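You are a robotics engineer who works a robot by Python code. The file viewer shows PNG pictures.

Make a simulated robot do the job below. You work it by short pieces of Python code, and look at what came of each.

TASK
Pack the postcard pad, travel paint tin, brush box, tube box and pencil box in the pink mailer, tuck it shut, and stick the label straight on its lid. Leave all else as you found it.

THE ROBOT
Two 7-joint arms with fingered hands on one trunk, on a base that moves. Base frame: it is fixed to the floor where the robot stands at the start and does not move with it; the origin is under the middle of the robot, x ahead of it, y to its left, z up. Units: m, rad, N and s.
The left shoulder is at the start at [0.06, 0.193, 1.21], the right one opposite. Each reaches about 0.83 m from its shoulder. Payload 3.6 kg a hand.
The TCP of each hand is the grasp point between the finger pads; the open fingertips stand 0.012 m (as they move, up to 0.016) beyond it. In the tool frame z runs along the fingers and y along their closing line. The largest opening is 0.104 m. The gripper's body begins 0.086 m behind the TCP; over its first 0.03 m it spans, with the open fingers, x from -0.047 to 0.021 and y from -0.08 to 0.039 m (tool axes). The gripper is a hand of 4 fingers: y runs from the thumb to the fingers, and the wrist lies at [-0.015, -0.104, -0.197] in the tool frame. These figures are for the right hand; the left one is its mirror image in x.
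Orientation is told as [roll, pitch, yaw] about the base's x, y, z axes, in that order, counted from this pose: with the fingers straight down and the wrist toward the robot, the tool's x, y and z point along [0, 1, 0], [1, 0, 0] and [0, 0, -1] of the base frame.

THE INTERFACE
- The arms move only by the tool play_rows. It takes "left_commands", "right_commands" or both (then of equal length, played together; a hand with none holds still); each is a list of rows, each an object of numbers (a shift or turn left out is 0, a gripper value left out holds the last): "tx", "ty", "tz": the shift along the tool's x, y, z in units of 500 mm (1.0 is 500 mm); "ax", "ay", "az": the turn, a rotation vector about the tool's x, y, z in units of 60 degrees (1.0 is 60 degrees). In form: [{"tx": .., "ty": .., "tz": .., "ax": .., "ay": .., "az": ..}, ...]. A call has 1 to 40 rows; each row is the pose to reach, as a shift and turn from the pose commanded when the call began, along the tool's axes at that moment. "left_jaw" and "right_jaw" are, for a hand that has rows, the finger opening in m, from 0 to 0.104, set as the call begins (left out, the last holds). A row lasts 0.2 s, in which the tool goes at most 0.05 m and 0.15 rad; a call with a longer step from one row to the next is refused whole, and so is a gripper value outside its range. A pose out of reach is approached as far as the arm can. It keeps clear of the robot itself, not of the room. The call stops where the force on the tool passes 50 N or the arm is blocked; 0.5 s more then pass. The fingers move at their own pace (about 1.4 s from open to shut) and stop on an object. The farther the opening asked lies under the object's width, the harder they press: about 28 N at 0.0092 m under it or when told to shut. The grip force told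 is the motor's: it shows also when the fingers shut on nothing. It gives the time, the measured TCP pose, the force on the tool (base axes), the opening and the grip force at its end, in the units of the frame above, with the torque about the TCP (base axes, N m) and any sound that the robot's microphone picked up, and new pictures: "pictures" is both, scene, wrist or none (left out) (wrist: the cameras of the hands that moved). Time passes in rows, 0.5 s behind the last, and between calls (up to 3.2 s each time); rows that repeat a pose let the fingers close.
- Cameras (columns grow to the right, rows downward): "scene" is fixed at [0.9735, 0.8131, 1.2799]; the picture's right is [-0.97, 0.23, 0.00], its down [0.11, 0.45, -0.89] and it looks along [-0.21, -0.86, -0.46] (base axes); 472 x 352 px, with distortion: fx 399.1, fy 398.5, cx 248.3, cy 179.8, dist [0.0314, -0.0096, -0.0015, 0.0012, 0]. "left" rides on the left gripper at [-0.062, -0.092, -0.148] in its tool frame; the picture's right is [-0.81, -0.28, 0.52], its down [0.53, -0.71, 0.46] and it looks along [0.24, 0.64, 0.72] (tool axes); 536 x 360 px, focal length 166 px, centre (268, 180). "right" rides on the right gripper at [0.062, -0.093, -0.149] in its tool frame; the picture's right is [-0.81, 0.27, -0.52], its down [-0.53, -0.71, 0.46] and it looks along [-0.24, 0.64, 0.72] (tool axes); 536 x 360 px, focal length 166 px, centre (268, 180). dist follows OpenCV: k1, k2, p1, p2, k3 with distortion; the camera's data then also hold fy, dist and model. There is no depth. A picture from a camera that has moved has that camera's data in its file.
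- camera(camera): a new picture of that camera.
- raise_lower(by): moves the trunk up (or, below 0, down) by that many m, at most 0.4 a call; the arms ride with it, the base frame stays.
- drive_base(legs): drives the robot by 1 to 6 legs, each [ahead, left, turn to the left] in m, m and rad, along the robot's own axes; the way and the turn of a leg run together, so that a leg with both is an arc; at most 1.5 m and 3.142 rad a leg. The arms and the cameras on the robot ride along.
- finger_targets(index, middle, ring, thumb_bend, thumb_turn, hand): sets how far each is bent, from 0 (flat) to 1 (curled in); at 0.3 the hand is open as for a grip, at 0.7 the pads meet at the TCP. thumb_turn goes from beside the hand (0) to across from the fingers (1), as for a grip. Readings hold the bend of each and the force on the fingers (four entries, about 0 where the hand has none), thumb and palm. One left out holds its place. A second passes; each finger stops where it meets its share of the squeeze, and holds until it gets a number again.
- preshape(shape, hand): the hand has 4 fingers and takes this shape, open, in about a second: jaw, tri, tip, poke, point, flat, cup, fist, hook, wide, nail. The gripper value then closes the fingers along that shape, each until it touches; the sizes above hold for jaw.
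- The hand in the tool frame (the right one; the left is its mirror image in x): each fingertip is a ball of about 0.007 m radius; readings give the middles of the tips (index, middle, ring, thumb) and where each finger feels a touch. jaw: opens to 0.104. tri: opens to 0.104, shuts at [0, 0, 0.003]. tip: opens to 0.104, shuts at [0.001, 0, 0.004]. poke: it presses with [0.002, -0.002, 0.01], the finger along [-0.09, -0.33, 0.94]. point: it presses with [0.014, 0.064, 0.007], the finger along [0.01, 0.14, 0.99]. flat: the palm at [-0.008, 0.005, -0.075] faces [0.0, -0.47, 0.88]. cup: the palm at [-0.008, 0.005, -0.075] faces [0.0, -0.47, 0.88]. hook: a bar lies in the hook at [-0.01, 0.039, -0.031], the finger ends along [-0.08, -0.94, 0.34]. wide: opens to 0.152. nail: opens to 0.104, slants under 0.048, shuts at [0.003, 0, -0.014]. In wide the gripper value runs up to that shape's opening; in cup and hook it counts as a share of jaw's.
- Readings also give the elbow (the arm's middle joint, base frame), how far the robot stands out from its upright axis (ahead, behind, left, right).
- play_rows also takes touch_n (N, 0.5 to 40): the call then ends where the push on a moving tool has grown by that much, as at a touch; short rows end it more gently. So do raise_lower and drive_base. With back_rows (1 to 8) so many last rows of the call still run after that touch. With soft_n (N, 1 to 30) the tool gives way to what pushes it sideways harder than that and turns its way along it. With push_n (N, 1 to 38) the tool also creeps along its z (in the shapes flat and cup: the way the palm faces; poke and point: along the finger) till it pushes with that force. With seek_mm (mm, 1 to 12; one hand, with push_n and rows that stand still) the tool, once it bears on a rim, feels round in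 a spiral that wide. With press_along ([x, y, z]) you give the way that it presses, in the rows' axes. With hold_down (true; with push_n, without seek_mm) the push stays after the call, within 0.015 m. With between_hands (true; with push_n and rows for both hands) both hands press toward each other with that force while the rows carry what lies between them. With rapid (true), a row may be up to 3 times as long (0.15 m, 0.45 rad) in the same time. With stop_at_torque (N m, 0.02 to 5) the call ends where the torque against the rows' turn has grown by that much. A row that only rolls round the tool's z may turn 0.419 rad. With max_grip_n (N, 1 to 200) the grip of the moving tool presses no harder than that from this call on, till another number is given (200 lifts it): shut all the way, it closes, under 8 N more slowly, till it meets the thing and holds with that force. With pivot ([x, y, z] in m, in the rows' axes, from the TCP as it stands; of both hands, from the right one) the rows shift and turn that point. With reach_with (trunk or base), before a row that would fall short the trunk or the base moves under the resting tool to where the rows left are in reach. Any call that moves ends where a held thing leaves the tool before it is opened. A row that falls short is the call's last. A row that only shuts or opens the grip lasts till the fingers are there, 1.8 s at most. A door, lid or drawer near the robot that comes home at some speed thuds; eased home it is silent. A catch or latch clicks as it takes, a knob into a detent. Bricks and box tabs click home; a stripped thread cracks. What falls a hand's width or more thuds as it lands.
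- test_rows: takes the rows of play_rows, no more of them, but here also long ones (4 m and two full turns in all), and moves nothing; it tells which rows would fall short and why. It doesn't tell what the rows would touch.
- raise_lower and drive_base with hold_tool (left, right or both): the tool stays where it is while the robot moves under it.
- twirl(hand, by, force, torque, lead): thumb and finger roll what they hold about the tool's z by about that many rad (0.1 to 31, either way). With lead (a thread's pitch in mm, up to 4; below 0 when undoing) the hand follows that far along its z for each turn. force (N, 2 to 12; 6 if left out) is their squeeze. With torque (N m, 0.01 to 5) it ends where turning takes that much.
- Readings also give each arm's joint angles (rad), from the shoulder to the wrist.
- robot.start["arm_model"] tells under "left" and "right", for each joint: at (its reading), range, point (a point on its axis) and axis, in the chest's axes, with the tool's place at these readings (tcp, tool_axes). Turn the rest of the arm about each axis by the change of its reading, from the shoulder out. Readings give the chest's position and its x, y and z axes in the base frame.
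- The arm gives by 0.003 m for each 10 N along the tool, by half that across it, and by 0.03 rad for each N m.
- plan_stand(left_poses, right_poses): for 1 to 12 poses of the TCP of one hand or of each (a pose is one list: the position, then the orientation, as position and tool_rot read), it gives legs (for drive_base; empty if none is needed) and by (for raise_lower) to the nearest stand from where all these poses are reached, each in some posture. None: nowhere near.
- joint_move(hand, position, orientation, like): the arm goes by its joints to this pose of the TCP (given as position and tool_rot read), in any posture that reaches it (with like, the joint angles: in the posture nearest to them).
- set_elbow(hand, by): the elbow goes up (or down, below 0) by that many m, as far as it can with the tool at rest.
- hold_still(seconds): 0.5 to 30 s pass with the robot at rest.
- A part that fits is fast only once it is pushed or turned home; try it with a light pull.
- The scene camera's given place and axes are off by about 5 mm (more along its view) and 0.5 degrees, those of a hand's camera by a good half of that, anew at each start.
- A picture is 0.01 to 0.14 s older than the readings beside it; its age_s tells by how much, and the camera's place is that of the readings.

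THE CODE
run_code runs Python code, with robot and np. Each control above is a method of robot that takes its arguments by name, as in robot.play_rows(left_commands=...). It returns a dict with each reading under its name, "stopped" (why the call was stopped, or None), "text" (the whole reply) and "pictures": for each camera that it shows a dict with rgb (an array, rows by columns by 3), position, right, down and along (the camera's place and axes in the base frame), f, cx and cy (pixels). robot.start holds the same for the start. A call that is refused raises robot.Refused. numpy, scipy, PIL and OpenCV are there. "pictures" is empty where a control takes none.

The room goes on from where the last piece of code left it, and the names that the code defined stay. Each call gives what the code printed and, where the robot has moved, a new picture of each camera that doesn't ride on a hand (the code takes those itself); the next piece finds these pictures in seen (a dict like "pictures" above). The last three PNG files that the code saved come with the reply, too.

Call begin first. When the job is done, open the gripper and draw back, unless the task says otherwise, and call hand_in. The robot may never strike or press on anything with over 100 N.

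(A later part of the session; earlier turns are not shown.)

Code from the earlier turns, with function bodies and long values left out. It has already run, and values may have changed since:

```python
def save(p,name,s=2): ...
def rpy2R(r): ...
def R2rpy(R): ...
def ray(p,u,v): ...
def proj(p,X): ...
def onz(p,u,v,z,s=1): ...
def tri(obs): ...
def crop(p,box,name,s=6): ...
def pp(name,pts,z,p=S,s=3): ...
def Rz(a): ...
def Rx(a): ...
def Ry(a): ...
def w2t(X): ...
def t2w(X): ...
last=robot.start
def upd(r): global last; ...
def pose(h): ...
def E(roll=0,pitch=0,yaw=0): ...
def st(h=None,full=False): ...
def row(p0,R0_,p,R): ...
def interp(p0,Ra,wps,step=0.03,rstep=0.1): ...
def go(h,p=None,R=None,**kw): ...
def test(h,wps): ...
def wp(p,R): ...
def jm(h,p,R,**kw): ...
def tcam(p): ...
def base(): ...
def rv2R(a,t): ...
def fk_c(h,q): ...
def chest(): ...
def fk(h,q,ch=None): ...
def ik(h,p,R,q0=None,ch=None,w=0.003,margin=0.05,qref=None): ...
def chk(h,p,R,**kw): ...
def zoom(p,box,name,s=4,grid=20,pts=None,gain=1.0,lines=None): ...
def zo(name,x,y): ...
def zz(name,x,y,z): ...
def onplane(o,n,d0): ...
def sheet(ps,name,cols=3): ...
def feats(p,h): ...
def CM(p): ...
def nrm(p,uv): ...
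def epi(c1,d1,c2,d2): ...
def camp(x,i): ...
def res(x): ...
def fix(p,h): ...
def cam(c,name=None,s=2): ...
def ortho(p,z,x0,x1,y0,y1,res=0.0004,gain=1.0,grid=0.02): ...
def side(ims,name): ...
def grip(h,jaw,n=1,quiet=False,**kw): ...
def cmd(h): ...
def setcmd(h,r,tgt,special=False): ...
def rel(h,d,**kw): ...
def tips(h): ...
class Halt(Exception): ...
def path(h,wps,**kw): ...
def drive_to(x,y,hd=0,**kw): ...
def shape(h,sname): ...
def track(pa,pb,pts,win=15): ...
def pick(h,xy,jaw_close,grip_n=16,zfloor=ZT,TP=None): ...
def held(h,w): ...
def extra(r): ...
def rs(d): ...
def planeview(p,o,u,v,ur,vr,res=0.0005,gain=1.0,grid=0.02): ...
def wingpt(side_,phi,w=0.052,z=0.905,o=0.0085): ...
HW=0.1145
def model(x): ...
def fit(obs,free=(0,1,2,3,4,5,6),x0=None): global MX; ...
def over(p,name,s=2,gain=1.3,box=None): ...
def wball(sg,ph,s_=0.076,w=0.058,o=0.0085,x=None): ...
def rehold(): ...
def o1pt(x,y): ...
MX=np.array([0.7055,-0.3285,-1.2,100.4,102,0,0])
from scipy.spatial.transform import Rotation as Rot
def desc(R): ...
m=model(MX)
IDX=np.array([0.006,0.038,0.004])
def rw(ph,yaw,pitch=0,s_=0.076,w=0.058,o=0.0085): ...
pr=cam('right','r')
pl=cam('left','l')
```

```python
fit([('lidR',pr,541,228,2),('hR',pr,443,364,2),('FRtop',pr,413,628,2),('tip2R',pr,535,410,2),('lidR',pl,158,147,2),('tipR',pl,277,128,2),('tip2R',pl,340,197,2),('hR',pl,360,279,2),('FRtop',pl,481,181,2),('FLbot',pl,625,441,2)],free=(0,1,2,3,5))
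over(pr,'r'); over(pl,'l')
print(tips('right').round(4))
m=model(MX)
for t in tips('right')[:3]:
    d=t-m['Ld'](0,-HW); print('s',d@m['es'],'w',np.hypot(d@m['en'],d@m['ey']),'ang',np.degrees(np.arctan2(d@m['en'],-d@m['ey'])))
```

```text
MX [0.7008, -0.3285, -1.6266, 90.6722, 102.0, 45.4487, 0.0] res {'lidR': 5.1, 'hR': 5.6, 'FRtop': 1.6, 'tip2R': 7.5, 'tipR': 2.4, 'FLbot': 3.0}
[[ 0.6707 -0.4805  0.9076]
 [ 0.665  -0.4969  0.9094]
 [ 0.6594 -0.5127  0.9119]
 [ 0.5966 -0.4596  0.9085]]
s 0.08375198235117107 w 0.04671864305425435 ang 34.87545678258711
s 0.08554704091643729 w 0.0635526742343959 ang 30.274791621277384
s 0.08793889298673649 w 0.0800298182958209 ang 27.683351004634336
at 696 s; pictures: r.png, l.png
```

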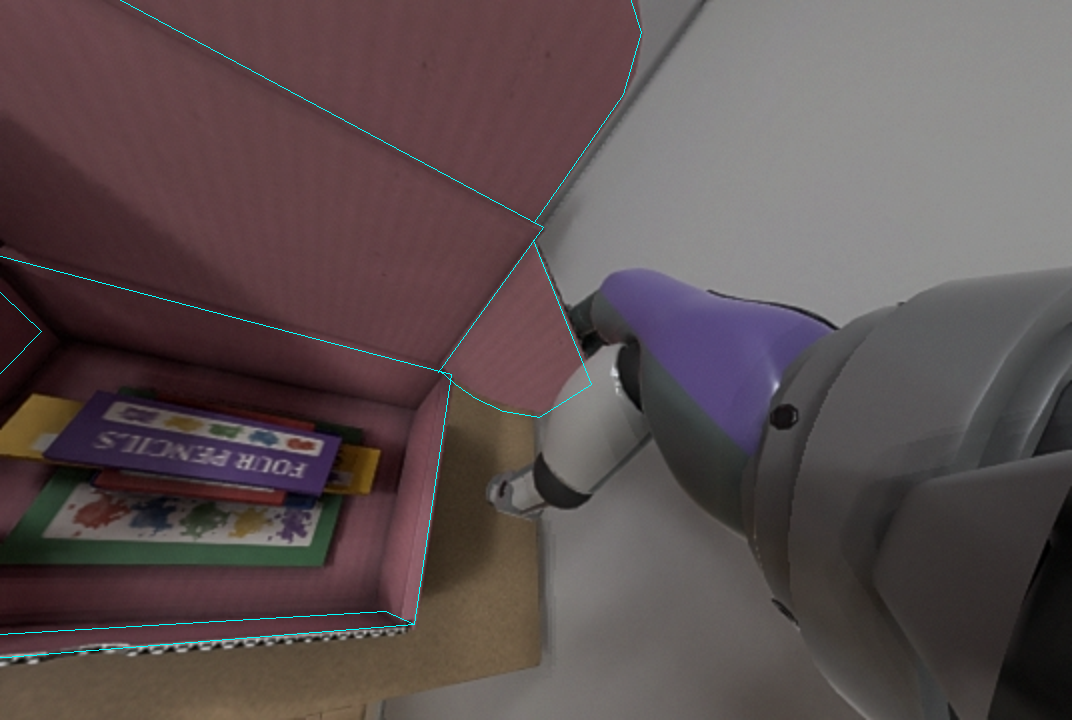

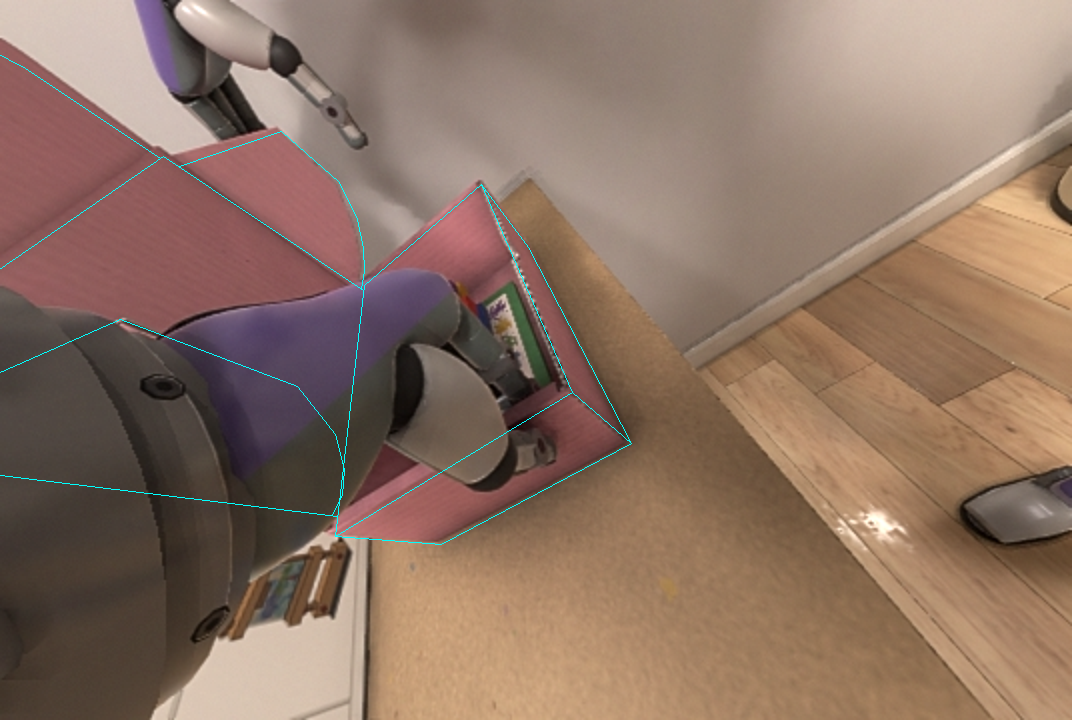

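```python
MX=np.array([0.7045,-0.3285,-1.3,98,102,45,0])
path('right',[rw(ph,-12-ph*0.14,w=0.057) for ph in (70,80,90,100,110)],step=0.008)
st('left')
pr=cam('right','r'); pl=cam('left','l')
```

```text
right p [ 0.6208 -0.4182  0.9114] rpy [  0.3   0.  -27.5] F [ 0.6 -1.9  0.1] M [ 0.07  0.02 -0.06] open 0.0609 gf 0.0 ff [1.6, 0.0, 0.0, 0.1, 0.0, 0.1]
left p [ 0.5769 -0.2075  0.8025] rpy [ -0.3  -0.1 -91.2] F [-1.1  0.9  9.5] M [ 0.01  0.03 -0.02] open 0.0005 gf 23.5 ff [16.8, 6.5, 2.3, 0.0, 26.7, 0.1]
at 698 s; pictures: scene, r.png, l.png
```

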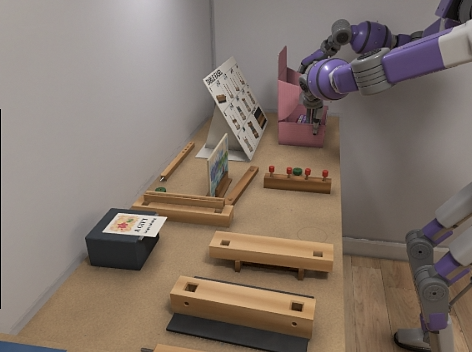

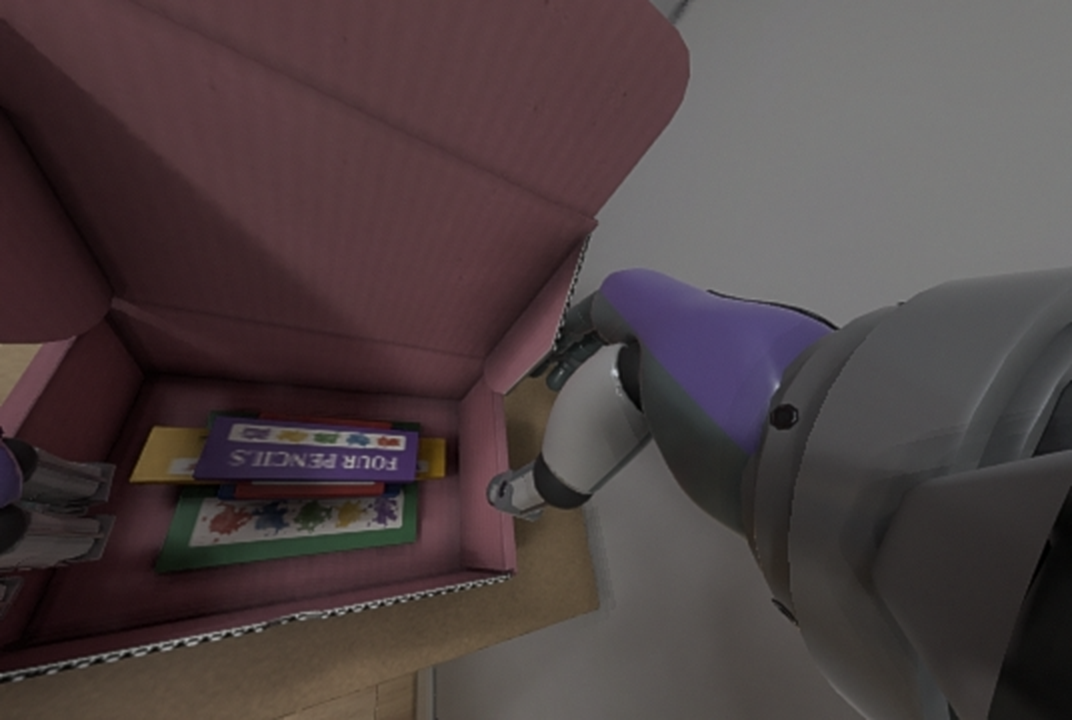

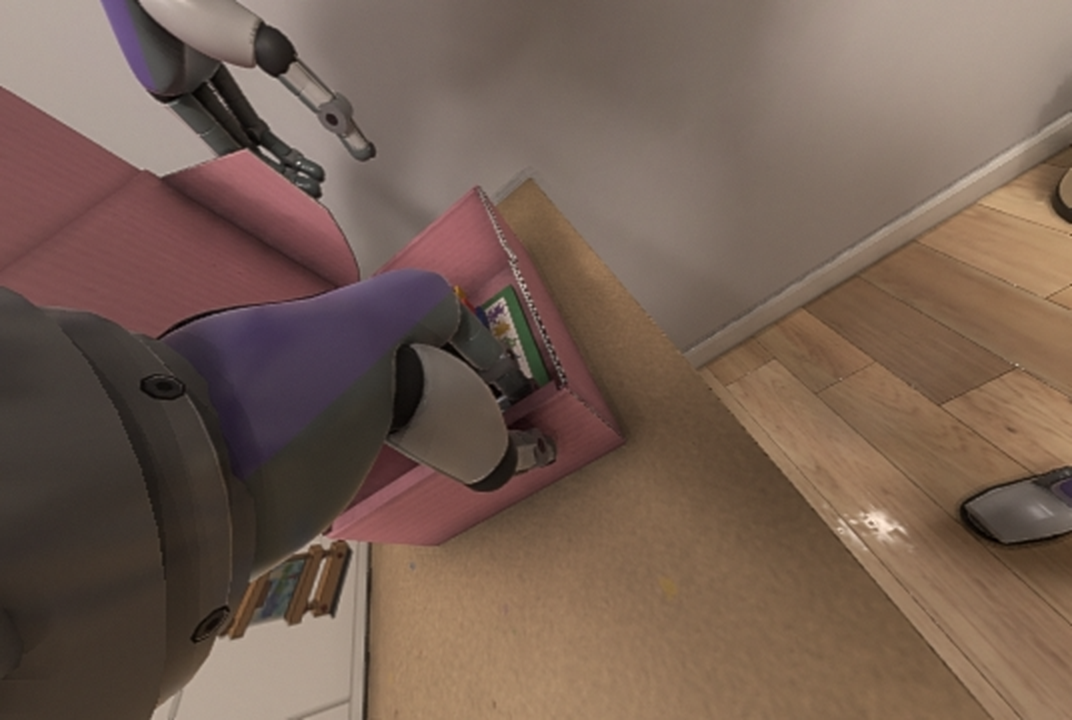

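```python
fit([('lidR',pr,597,219,2),('hR',pr,485,359,2),('hL',pr,112,297,2),('FRtop',pr,514,573,2),('lidR',pl,141,170,2),('tipR',pl,248,150,2),('tip2R',pl,330,210,2),('hR',pl,358,284,2),('FRtop',pl,478,186,2),('FLbot',pl,625,441,2)],free=(0,1,2,3,5))
def wingtips():
    m=model(MX)
    for t in tips('right')[:3]:
        d=t-m['Ld'](0,-HW); print('  s %.3f w %.3f ang %.1f'%(d@m['es'],np.hypot(d@m['en'],d@m['ey']),np.degrees(np.arctan2(d@m['en'],-d@m['ey']))))
wingtips()
X0=MX.copy()
wps=[]
for ph,th,yw in ((120,100,-32),(130,102,-38)):
    MX=np.array([0.7045,-0.3285,-1.3,th,102,ph,0]); wps.append(rw(ph,yw,w=0.055))
path('right',wps,step=0.008)
pr=cam('right','r'); pl=cam('left','l')
```

```text
MX [0.7069, -0.3279, -1.7832, 96.6519, 102.0, 28.6286, 0.0] res {'lidR': 5.3, 'hR': 4.4, 'hL': 2.4, 'FRtop': 1.3, 'tipR': 4.1, 'tip2R': 9.9, 'FLbot': 4.5}
  s 0.078 w 0.057 ang 100.8
  s 0.078 w 0.063 ang 85.2
  s 0.080 w 0.073 ang 73.7
right p [ 0.6378 -0.3955  0.9125] rpy [  0.2  -0.2 -38.1] F [ 0.5 -3.   0.1] M [ 0.1  -0.04 -0.08] open 0.0619 gf 0.0 ff [2.1, 0.0, 0.0, 0.1, 0.0, 0.1]
at 699 s; pictures: scene, r.png, l.png
```

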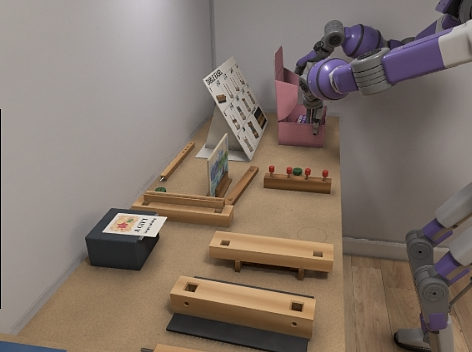

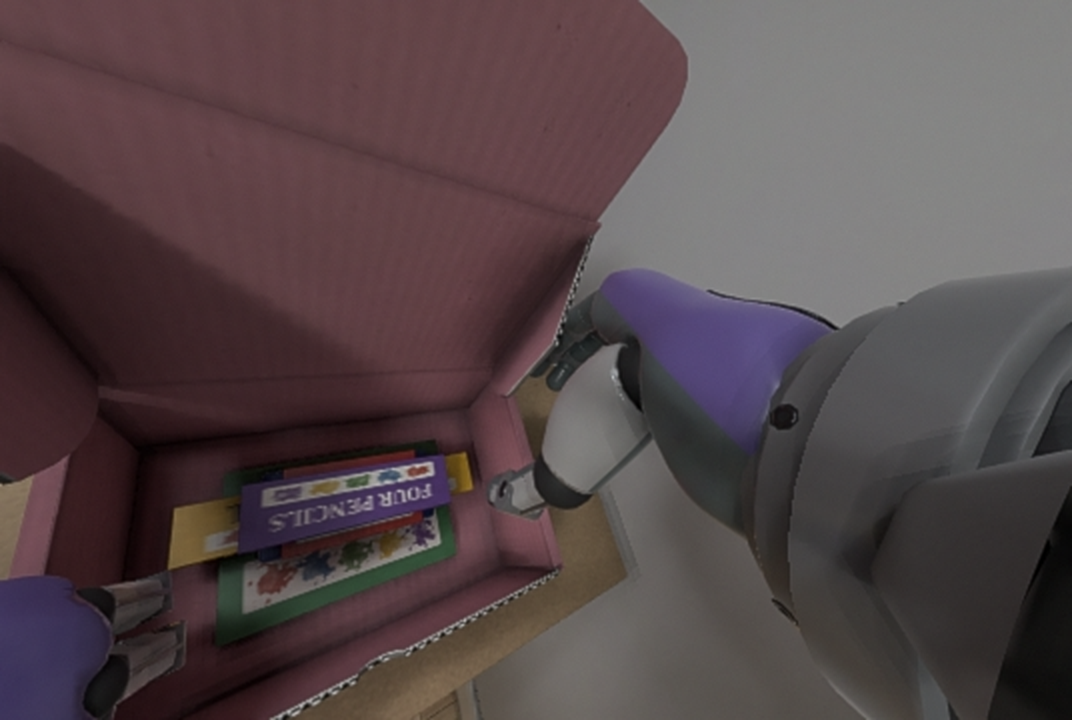

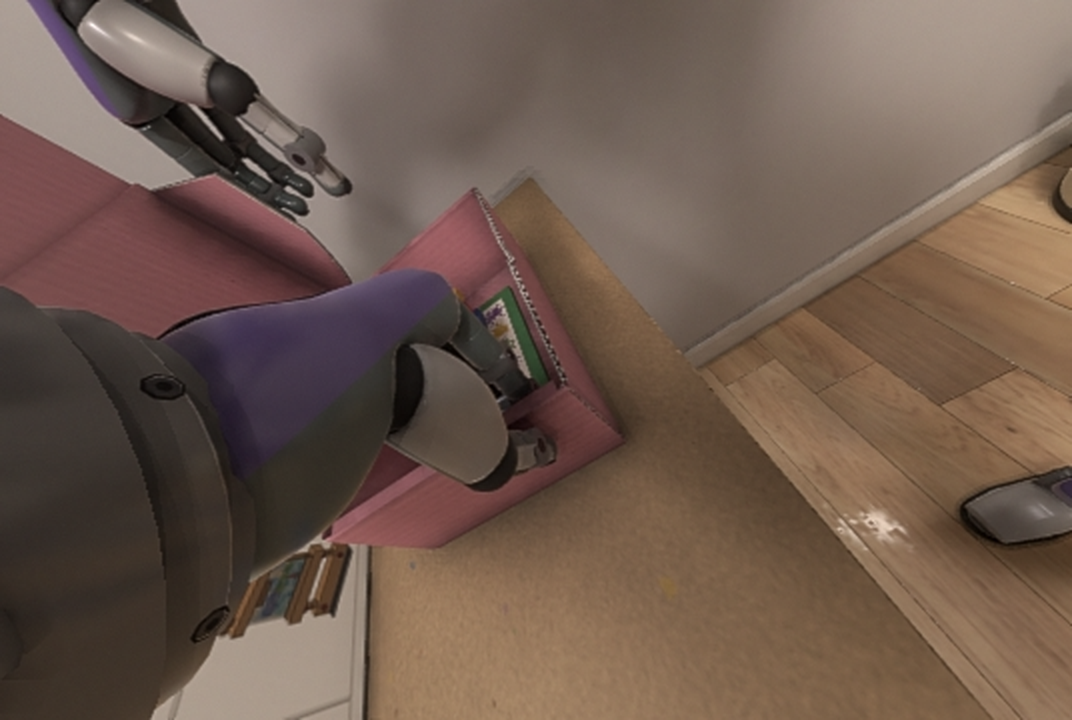

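```python
fit([('lidR',pr,600,223,2),('hL',pr,100,387,2),('FRtop',pr,560,568,2),('lidR',pl,133,184,2),('tipR',pl,216,175,2),('tip2R',pl,300,226,2),('FRtop',pl,474,187,2),('FLbot',pl,625,441,2)],free=(0,1,2,3,5))
wingtips(); X1=MX.copy()
wps=[]
for ph,th,yw in ((140,105,-44),):
    MX=np.array([0.7045,-0.3285,-1.3,th,102,ph,0]); wps.append(rw(ph,yw,w=0.055))
path('right',wps,step=0.006)
pr=cam('right','r'); pl=cam('left','l')
```

```text
MX [0.7086, -0.3296, -1.0903, 99.8281, 102.0, 124.7455, 0.0] res {'lidR': 4.5, 'hL': 1.3, 'FRtop': 0.1, 'tipR': 0.7, 'tip2R': 1.7, 'FLbot': 2.4}
  s 0.078 w 0.057 ang 119.9
  s 0.077 w 0.062 ang 104.1
  s 0.078 w 0.070 ang 91.2
right p [ 0.6503 -0.384   0.9126] rpy [  0.1  -0.2 -44.1] F [-1.  -1.2  1.6] M [ 0.05 -0.04 -0.08] open 0.0604 gf 0.1 ff [2.0, 0.0, 0.1, 0.0, 0.0, 0.0]
at 701 s; pictures: scene, r.png, l.png
```

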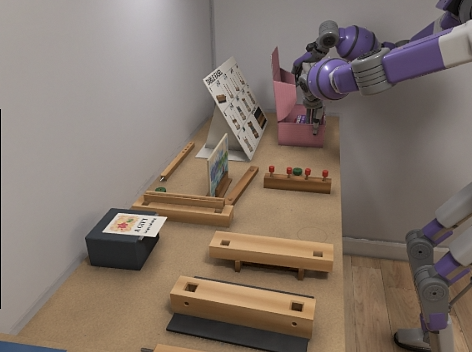

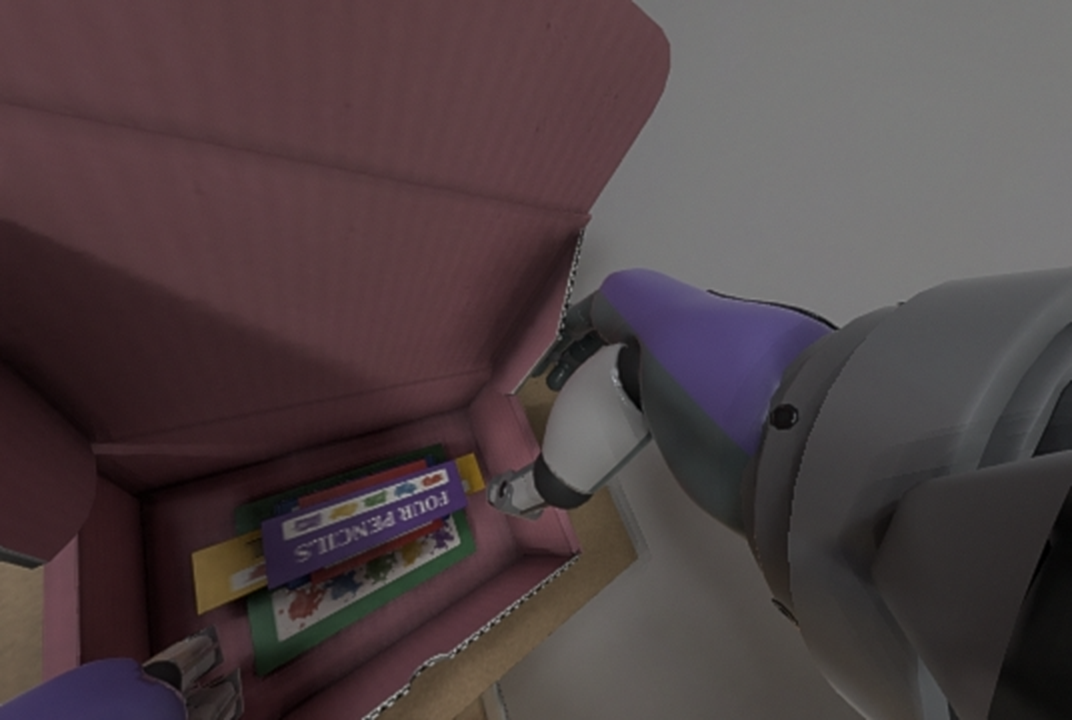

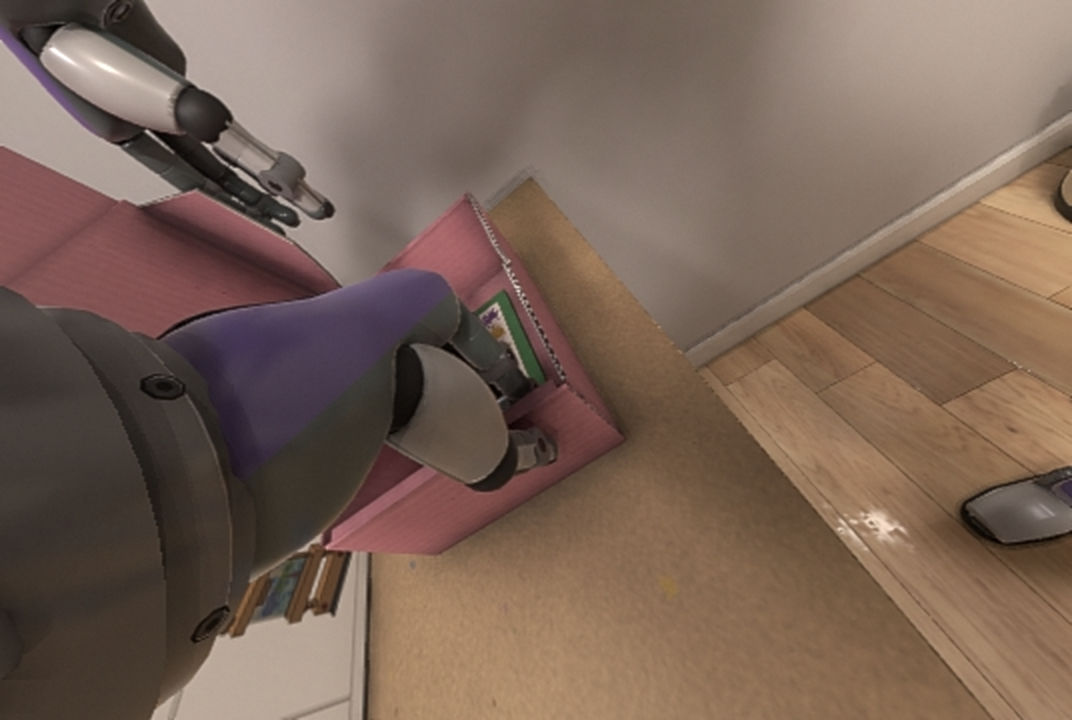

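```python
fit([('lidR',pr,591,213,2),('hL',pr,93,444,2),('FRtop',pr,579,553,2),('lidR',pl,121,200,2),('tipR',pl,196,191,2),('tip2R',pl,284,236,2),('FRtop',pl,468,193,2),('FLbot',pl,625,441,2),('BLtop',pl,324,549,2)],free=(0,1,2,3,5))
wingtips(); X1=MX.copy()
```

```text
MX [0.7127, -0.3238, 0.349, 102.8016, 102.0, 126.6416, 0.0] res {'lidR': 5.1, 'hL': 1.2, 'FRtop': 0.4, 'tipR': 0.2, 'tip2R': 2.7, 'FLbot': 3.7, 'BLtop': 0.8}
  s 0.077 w 0.059 ang 123.7
  s 0.075 w 0.064 ang 107.8
  s 0.074 w 0.074 ang 95.9
at 701 s; pictures: none, as the robot has not moved
```

```python
grip('left',0.0,n=6,push_n=16,hold_down=True,max_grip_n=30)
wps=[]
for ph,th,yw in ((138,104,-47),(145,106,-50)):
    MX=np.array([0.7127,-0.3245,0.3,th,102,ph,0]); wps.append(rw(ph,yw,w=0.055))
print([w[0].round(4) for w in wps])
path('right',wps,step=0.004)
pr=cam('right','r'); pl=cam('left','l'); st('left')
```

```text
left p [ 0.5776 -0.2078  0.802 ] rpy [ -0.2  -0.2 -91.2] F [-0.7  0.2 13.6] M [ 0.08  0.02 -0.08] open 0.0 gf 28.4 ff [20.1, 7.6, 4.0, 0.0, 32.7, 0.0]
   tips [[-0.0059, 0.0048, 0.0046], [0.0114, 0.005, 0.0033], [0.0268, 0.0051, -0.0004], [-0.0014, -0.013, 0.0029]]
[array([ 0.6594, -0.3802,  0.9117]), array([ 0.668 , -0.3737,  0.9112])]
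right p [ 0.6667 -0.3746  0.9124] rpy [ -0.3  -0.3 -50.1] F [-2.4 -0.5  1. ] M [-0.04 -0.03 -0.06] open 0.0611 gf 0.1 ff [2.0, 0.1, 0.1, 0.1, 0.0, 0.0]
left p [ 0.5778 -0.2076  0.8015] rpy [ -0.2  -0.2 -91.2] F [-0.4  1.9 16.1] M [ 0.05  0.03 -0.06] open 0.0 gf 27.9 ff [20.3, 7.2, 3.8, 0.0, 32.8, 0.0]
at 704 s; pictures: scene, r.png, l.png
```

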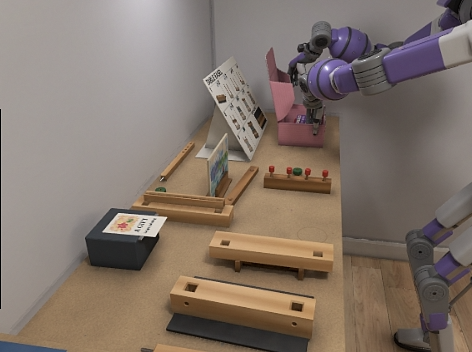

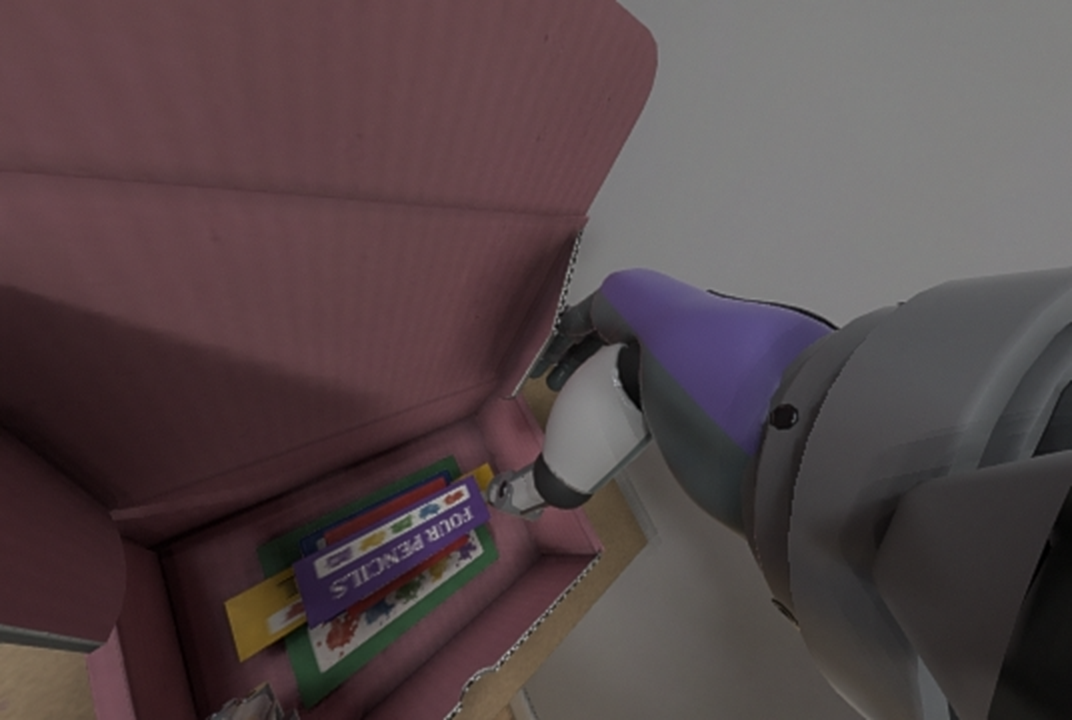

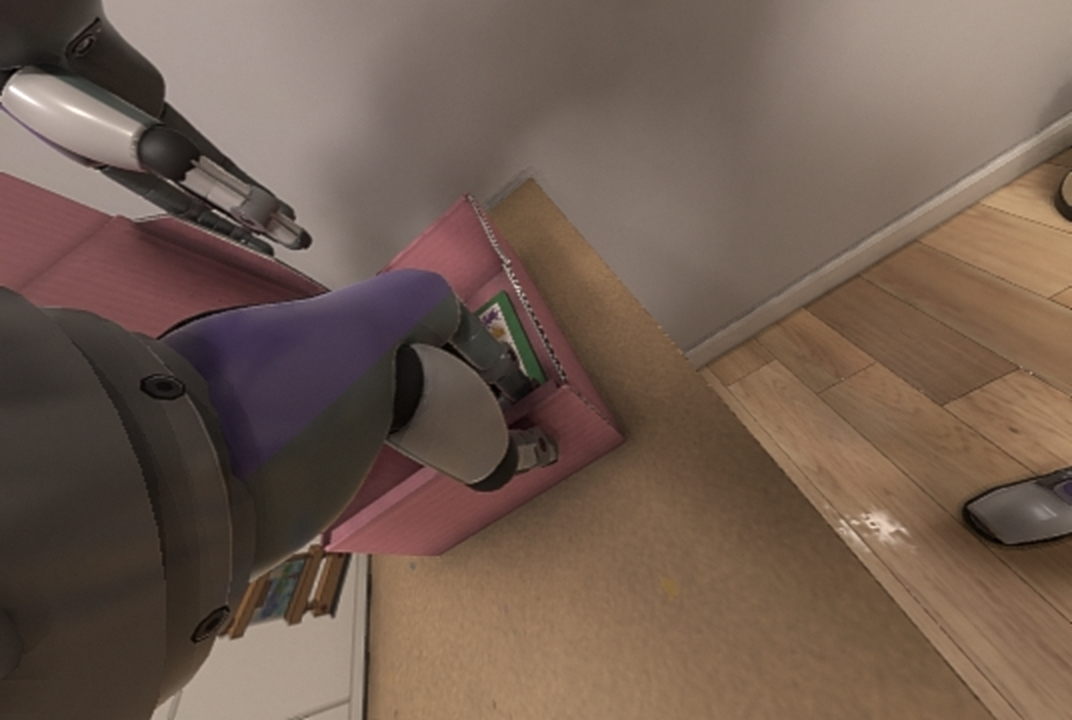

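```python
fit([('lidR',pr,587,215,2),('hL',pr,110,512,2),('FRtop',pr,602,550,2),('lidR',pl,116,215,2),('tipR',pl,166,214,2),('FRtop',pl,468,194,2),('FLbot',pl,625,441,2),('BLtop',pl,323,550,2)],free=(0,1,2,3,5))
wingtips(); X1=MX.copy()
wps=[]
for ph,th,yw in ((130,104,-42),(110,102,-32),(90,101,-25),(75,101,-22)):
    MX=np.array([0.7127,-0.3245,0.3,th,102,ph,0]); wps.append(rw(ph,yw,w=0.057))
path('right',wps,step=0.01)
pr=cam('right','r'); pl=cam('left','l'); st('left')
```

```text
MX [0.7141, -0.3237, 0.5833, 106.8117, 102.0, 135.5567, 0.0] res {'lidR': 6.1, 'hL': 1.1, 'FRtop': 0.4, 'tipR': 5.3, 'FLbot': 3.9, 'BLtop': 0.3}
  s 0.076 w 0.058 ang 131.5
  s 0.073 w 0.062 ang 116.0
  s 0.072 w 0.071 ang 103.4
right p [ 0.6381 -0.4531  0.912 ] rpy [ -0.2  -0.2 -21.7] F [-0.6  0.1 -0.2] M [-0.04 -0.04  0.  ] open 0.0613 gf 0.1 ff [0.1, 0.0, 0.0, 0.0, 0.0, 0.0]
left p [ 0.5779 -0.2074  0.8015] rpy [ -0.2  -0.2 -91.1] F [-0.9  2.9 15.7] M [ 0.03  0.   -0.02] open 0.0 gf 27.7 ff [20.3, 6.5, 3.5, 0.1, 31.9, 0.0]
at 707 s; pictures: scene, r.png, l.png
```

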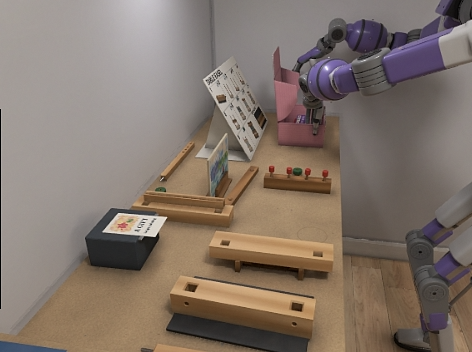

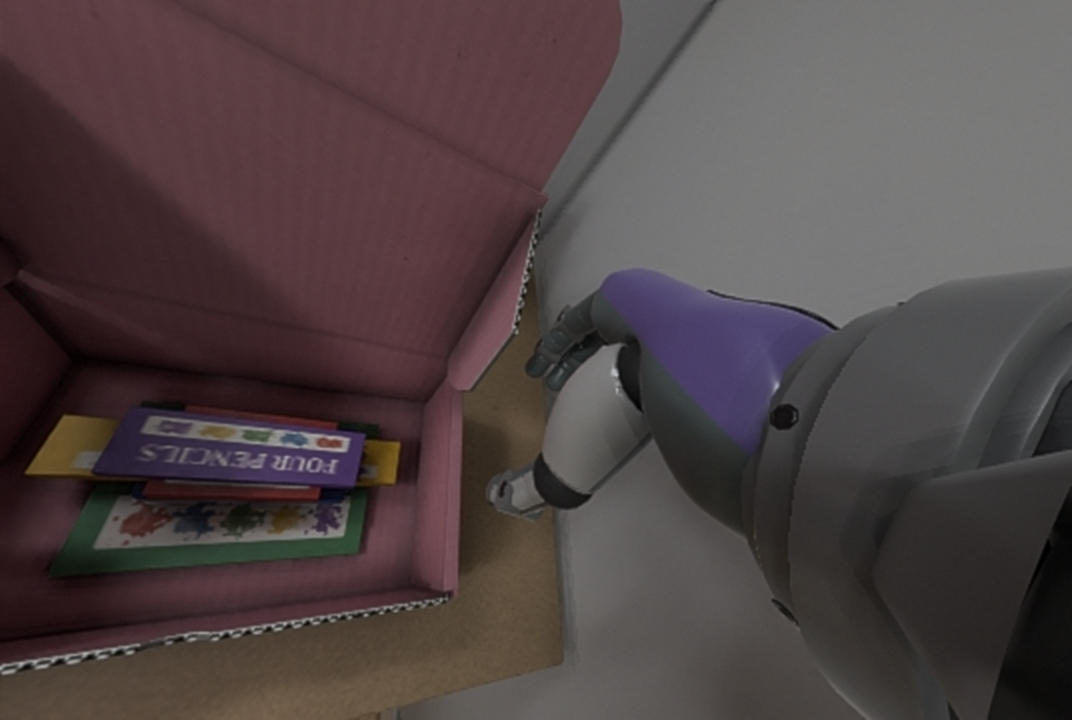

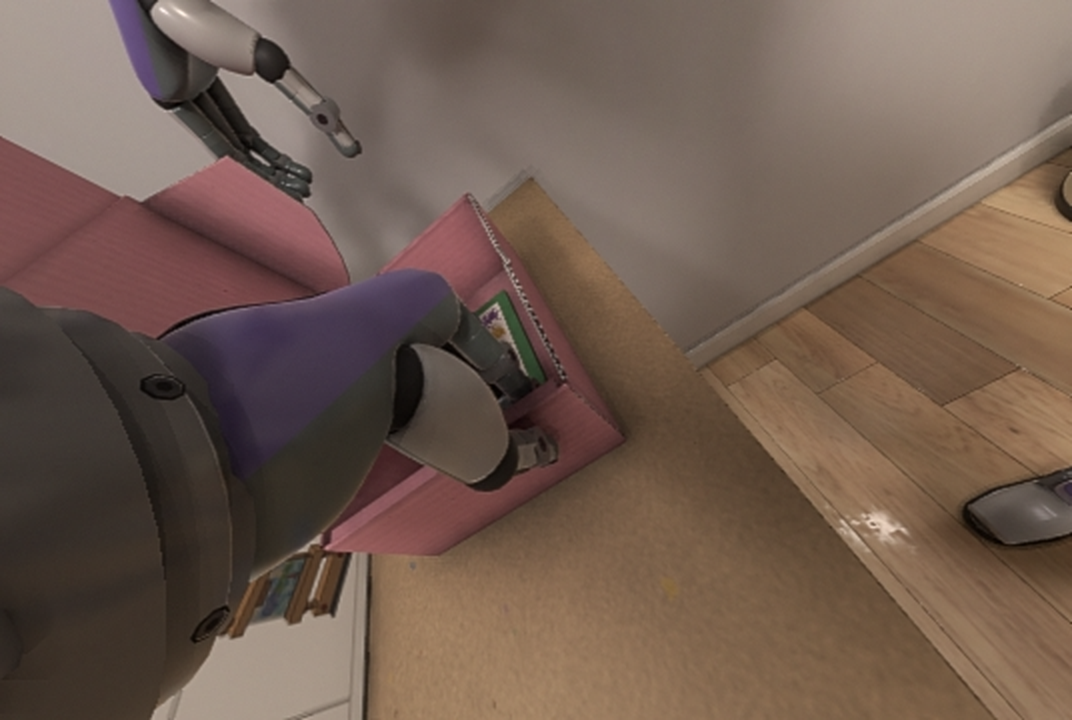

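```python
pr0,pl0=pr,pl
fit([('lidR',pr,546,194,2),('hL',pr,20,270,2),('hR',pr,449,357,2),('FRtop',pr,455,596,2),('tipR',pr,515,334,2),('tip2R',pr,468,389,2),('lidR',pl,124,196,2),('tipR',pl,226,156,2),('tip2R',pl,308,207,2),('FRtop',pl,468,194,2),('FLbot',pl,625,441,2),('BLtop',pl,323,550,2)],free=(0,1,2,3,5),x0=[0.7141,-0.3237,0.58,101,102,95,0])
path('right',[([0.62,-0.455,0.99],E(0,0,-20)),([0.57,-0.42,1.0],E(0,-10,-10))])
pr=cam('right','r'); over(pr,'r')
```

```text
MX [0.7133, -0.3219, 0.9192, 99.7329, 102.0, 100.914, 0.0] res {'lidR': 3.9, 'hL': 2.2, 'hR': 4.4, 'FRtop': 0.2, 'tipR': 1.0, 'tip2R': 0.9, 'FLbot': 3.2, 'BLtop': 1.0}
right p [ 0.5701 -0.4198  1.0014] rpy [ -0.2  -9.9 -10.1] F [ 0.4 -0.2  0. ] M [0.01 0.04 0.  ] open 0.0613 gf 0.0 ff [0.0, 0.1, 0.1, 0.1, 0.0, 0.0]
at 708 s; pictures: scene, r.png
```

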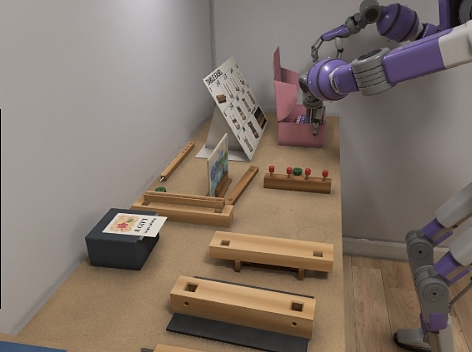

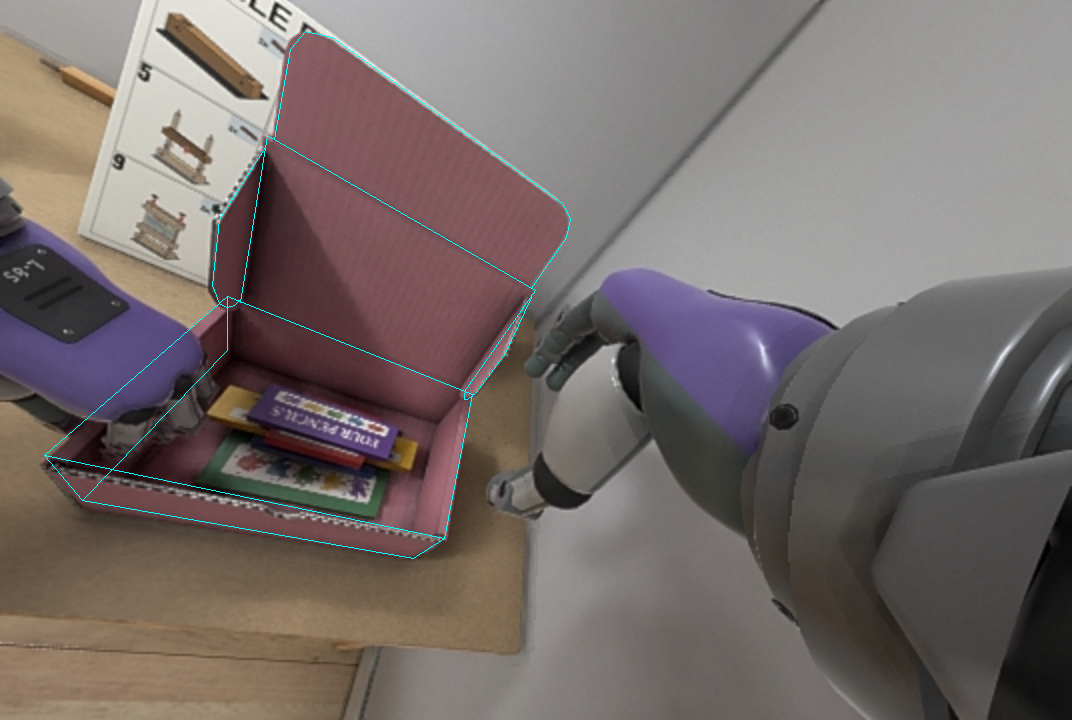

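```python
zoom(pr,(190,120,290,230),'z1',s=8,gain=1.6,grid=10)
zoom(pr,(90,50,170,170),'z2',s=8,gain=1.6,grid=10)
```

```text
at 708 s; pictures: z1.png, z2.png
```

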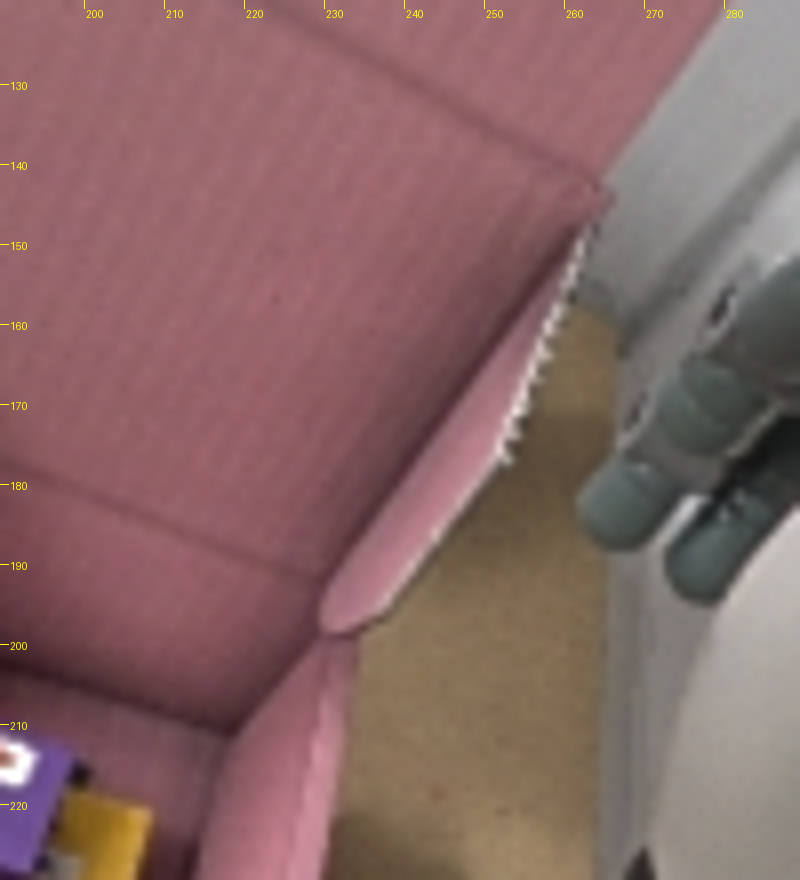

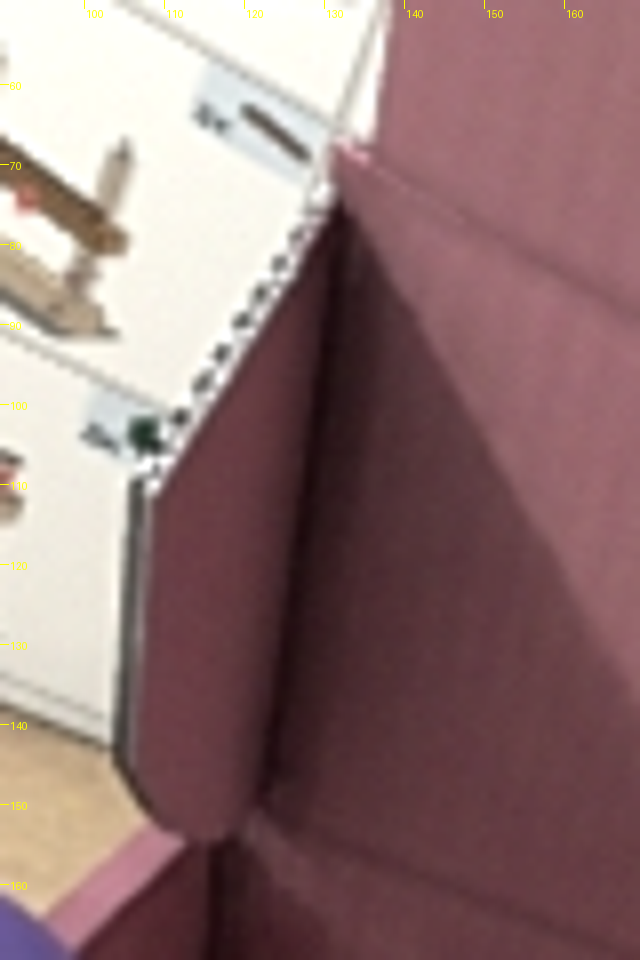

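```python
MX=np.array([0.7125,-0.322,0.8,99.7,102,100,0])
YF=-0.043
def fpose(th,f,off,w=0.052,yf=None):
    x=MX.copy(); x[3]=th; x[6]=f; m=model(x)
    al=f-(th-90); R=E(0,-al-off,MX[2])
    return m['Fp'](YF if yf is None else yf,w)-R@np.array([0,0,0.003]),R
q=None
for a in [(100,0,22),(92,0,12),(92,20,8),(93,45,3),(94,70,-3),(95,90,-8),(95,104,-12)]:
    p,R=fpose(*a); q=chk('right',p,R,q0=q)
chk('right',[0.74,-0.365,1.07],E(0,-22,0))
print(robot.start['arm_model']['right'].keys() if isinstance(robot.start['arm_model']['right'],dict) else '')
print([j['range'] for j in robot.start['arm_model']['right']['joints']] if 'joints' in robot.start['arm_model']['right'] else robot.start['arm_model']['right'])
```

```text
right [ 0.748 -0.365  1.03 ] [  0. -12.   1.] q [ 1.19  0.72 -0.12  1.46  0.74 -1.31 -0.  ] err 0.000 0.000 elbow [ 0.355 -0.365  1.057]
right [ 0.72  -0.365  1.033] [ -0. -10.   1.] q [ 1.13  0.77 -0.08  1.56  0.77 -1.39  0.04] err 0.000 0.000 elbow [ 0.338 -0.377  1.054]
right [ 0.701 -0.365  1.03 ] [  0. -26.   1.] q [ 0.79  0.72  0.17  1.81  0.74 -1.13  0.02] err 0.000 0.000 elbow [ 0.28  -0.371  1.003]
right [ 0.684 -0.365  1.019] [  0. -45.   1.] q [ 0.5   0.58  0.35  1.92  0.79 -0.7  -0.16] err 0.000 0.000 elbow [ 0.216 -0.34   0.955]
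right [ 0.674 -0.366  1.   ] [  0. -63.   1.] q [ 0.27  0.71  0.19  1.82  0.83  0.02 -0.1 ] err 0.000 0.001 elbow [ 0.163 -0.368  0.974]
right [ 0.672 -0.366  0.983] [  0. -77.   1.] q [0.31 0.71 0.02 1.6  0.7  0.5  0.02] err 0.000 0.000 elbow [ 0.171 -0.366  0.971]
right [ 0.672 -0.366  0.969] [  0. -87.   1.] q [ 0.41  0.66 -0.09  1.38  0.6   0.81  0.09] err 0.000 0.000 elbow [ 0.195 -0.351  0.96 ]
right [ 0.74  -0.365  1.07 ] [  0. -22.   0.] q [ 1.09  0.79 -0.06  1.63  0.76 -1.2   0.09] err 0.000 0.000 elbow [ 0.329 -0.383  1.053]
dict_keys(['at', 'range', 'point', 'axis', 'slides', 'tcp', 'tool_axes'])
{'at': [0.4098, 1.23866, -0.57299, 2.5049, 0.31608, -1.22243, 1.16745], 'range': [[-1.15192, 2.96706], [-0.40143, 2.56563], [-2.56563, 2.56563], [0.03491, 2.51327], [-2.86234, 2.86234], [-2.00713, 2.00713], [-3.00197, 3.00197]], 'point': [[0.02, -0.1246, 0.0], [0.02, -0.1926, 0.0], [0.0322, -0.2811, -0.028], [0.089, -0.4824, -0.0972], [0.1579, -0.4149, -0.0909], [0.2509, -0.2455, -0.0595], [0.2993, -0.2455, -0.0858]], 'axis': [[0.0, -1.0, 0.0], [-0.9172, 0.0, -0.3984], [0.1299, -0.9454, -0.299], [0.1808, -0.2739, 0.9446], [0.4752, 0.8652, 0.16], [0.4394, -0.3909, 0.8088], [0.8787, 0.0002, -0.4774]], 'slides': [False, False, False, False, False, False, False], 'tcp': [0.4277, -0.2305, -0.1958], 'tool_axes': [[-0.001, 1.0, -0.0014], [0.9101, 0.0015, 0.4145], [0.4145, -0.0009, -0.9101]]}
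at 708 s; pictures: none, as the robot has not moved
```

```python
path('right',[([0.60,-0.39,1.08],E(0,-18,0)),([0.748,-0.365,1.08],E(0,-18,0.8))],jaw=0.056)
p,R=fpose(99.7,0,21)
go('right',p,R,touch_n=2.5)
pr=cam('right','r'); over(pr,'r'); pl=cam('left','l')
```

```text
right p [ 0.747  -0.3635  1.0796] rpy [ -0.2 -17.8   1.3] F [ 0.2  0.3 -0.2] M [0.   0.01 0.03] open 0.0563 gf 0.0 ff [0.1, 0.1, 0.0, 0.0, 0.0, 0.0]
right p [ 0.7467 -0.3652  1.0304] rpy [ -0.  -11.2   0.7] F [-0.2  0.1 -0.5] M [-0.   -0.01  0.02] open 0.0563 gf 0.1 ff [0.0, 0.1, 0.0, 0.0, 0.0, 0.1]
at 714 s; pictures: scene, r.png, l.png
```

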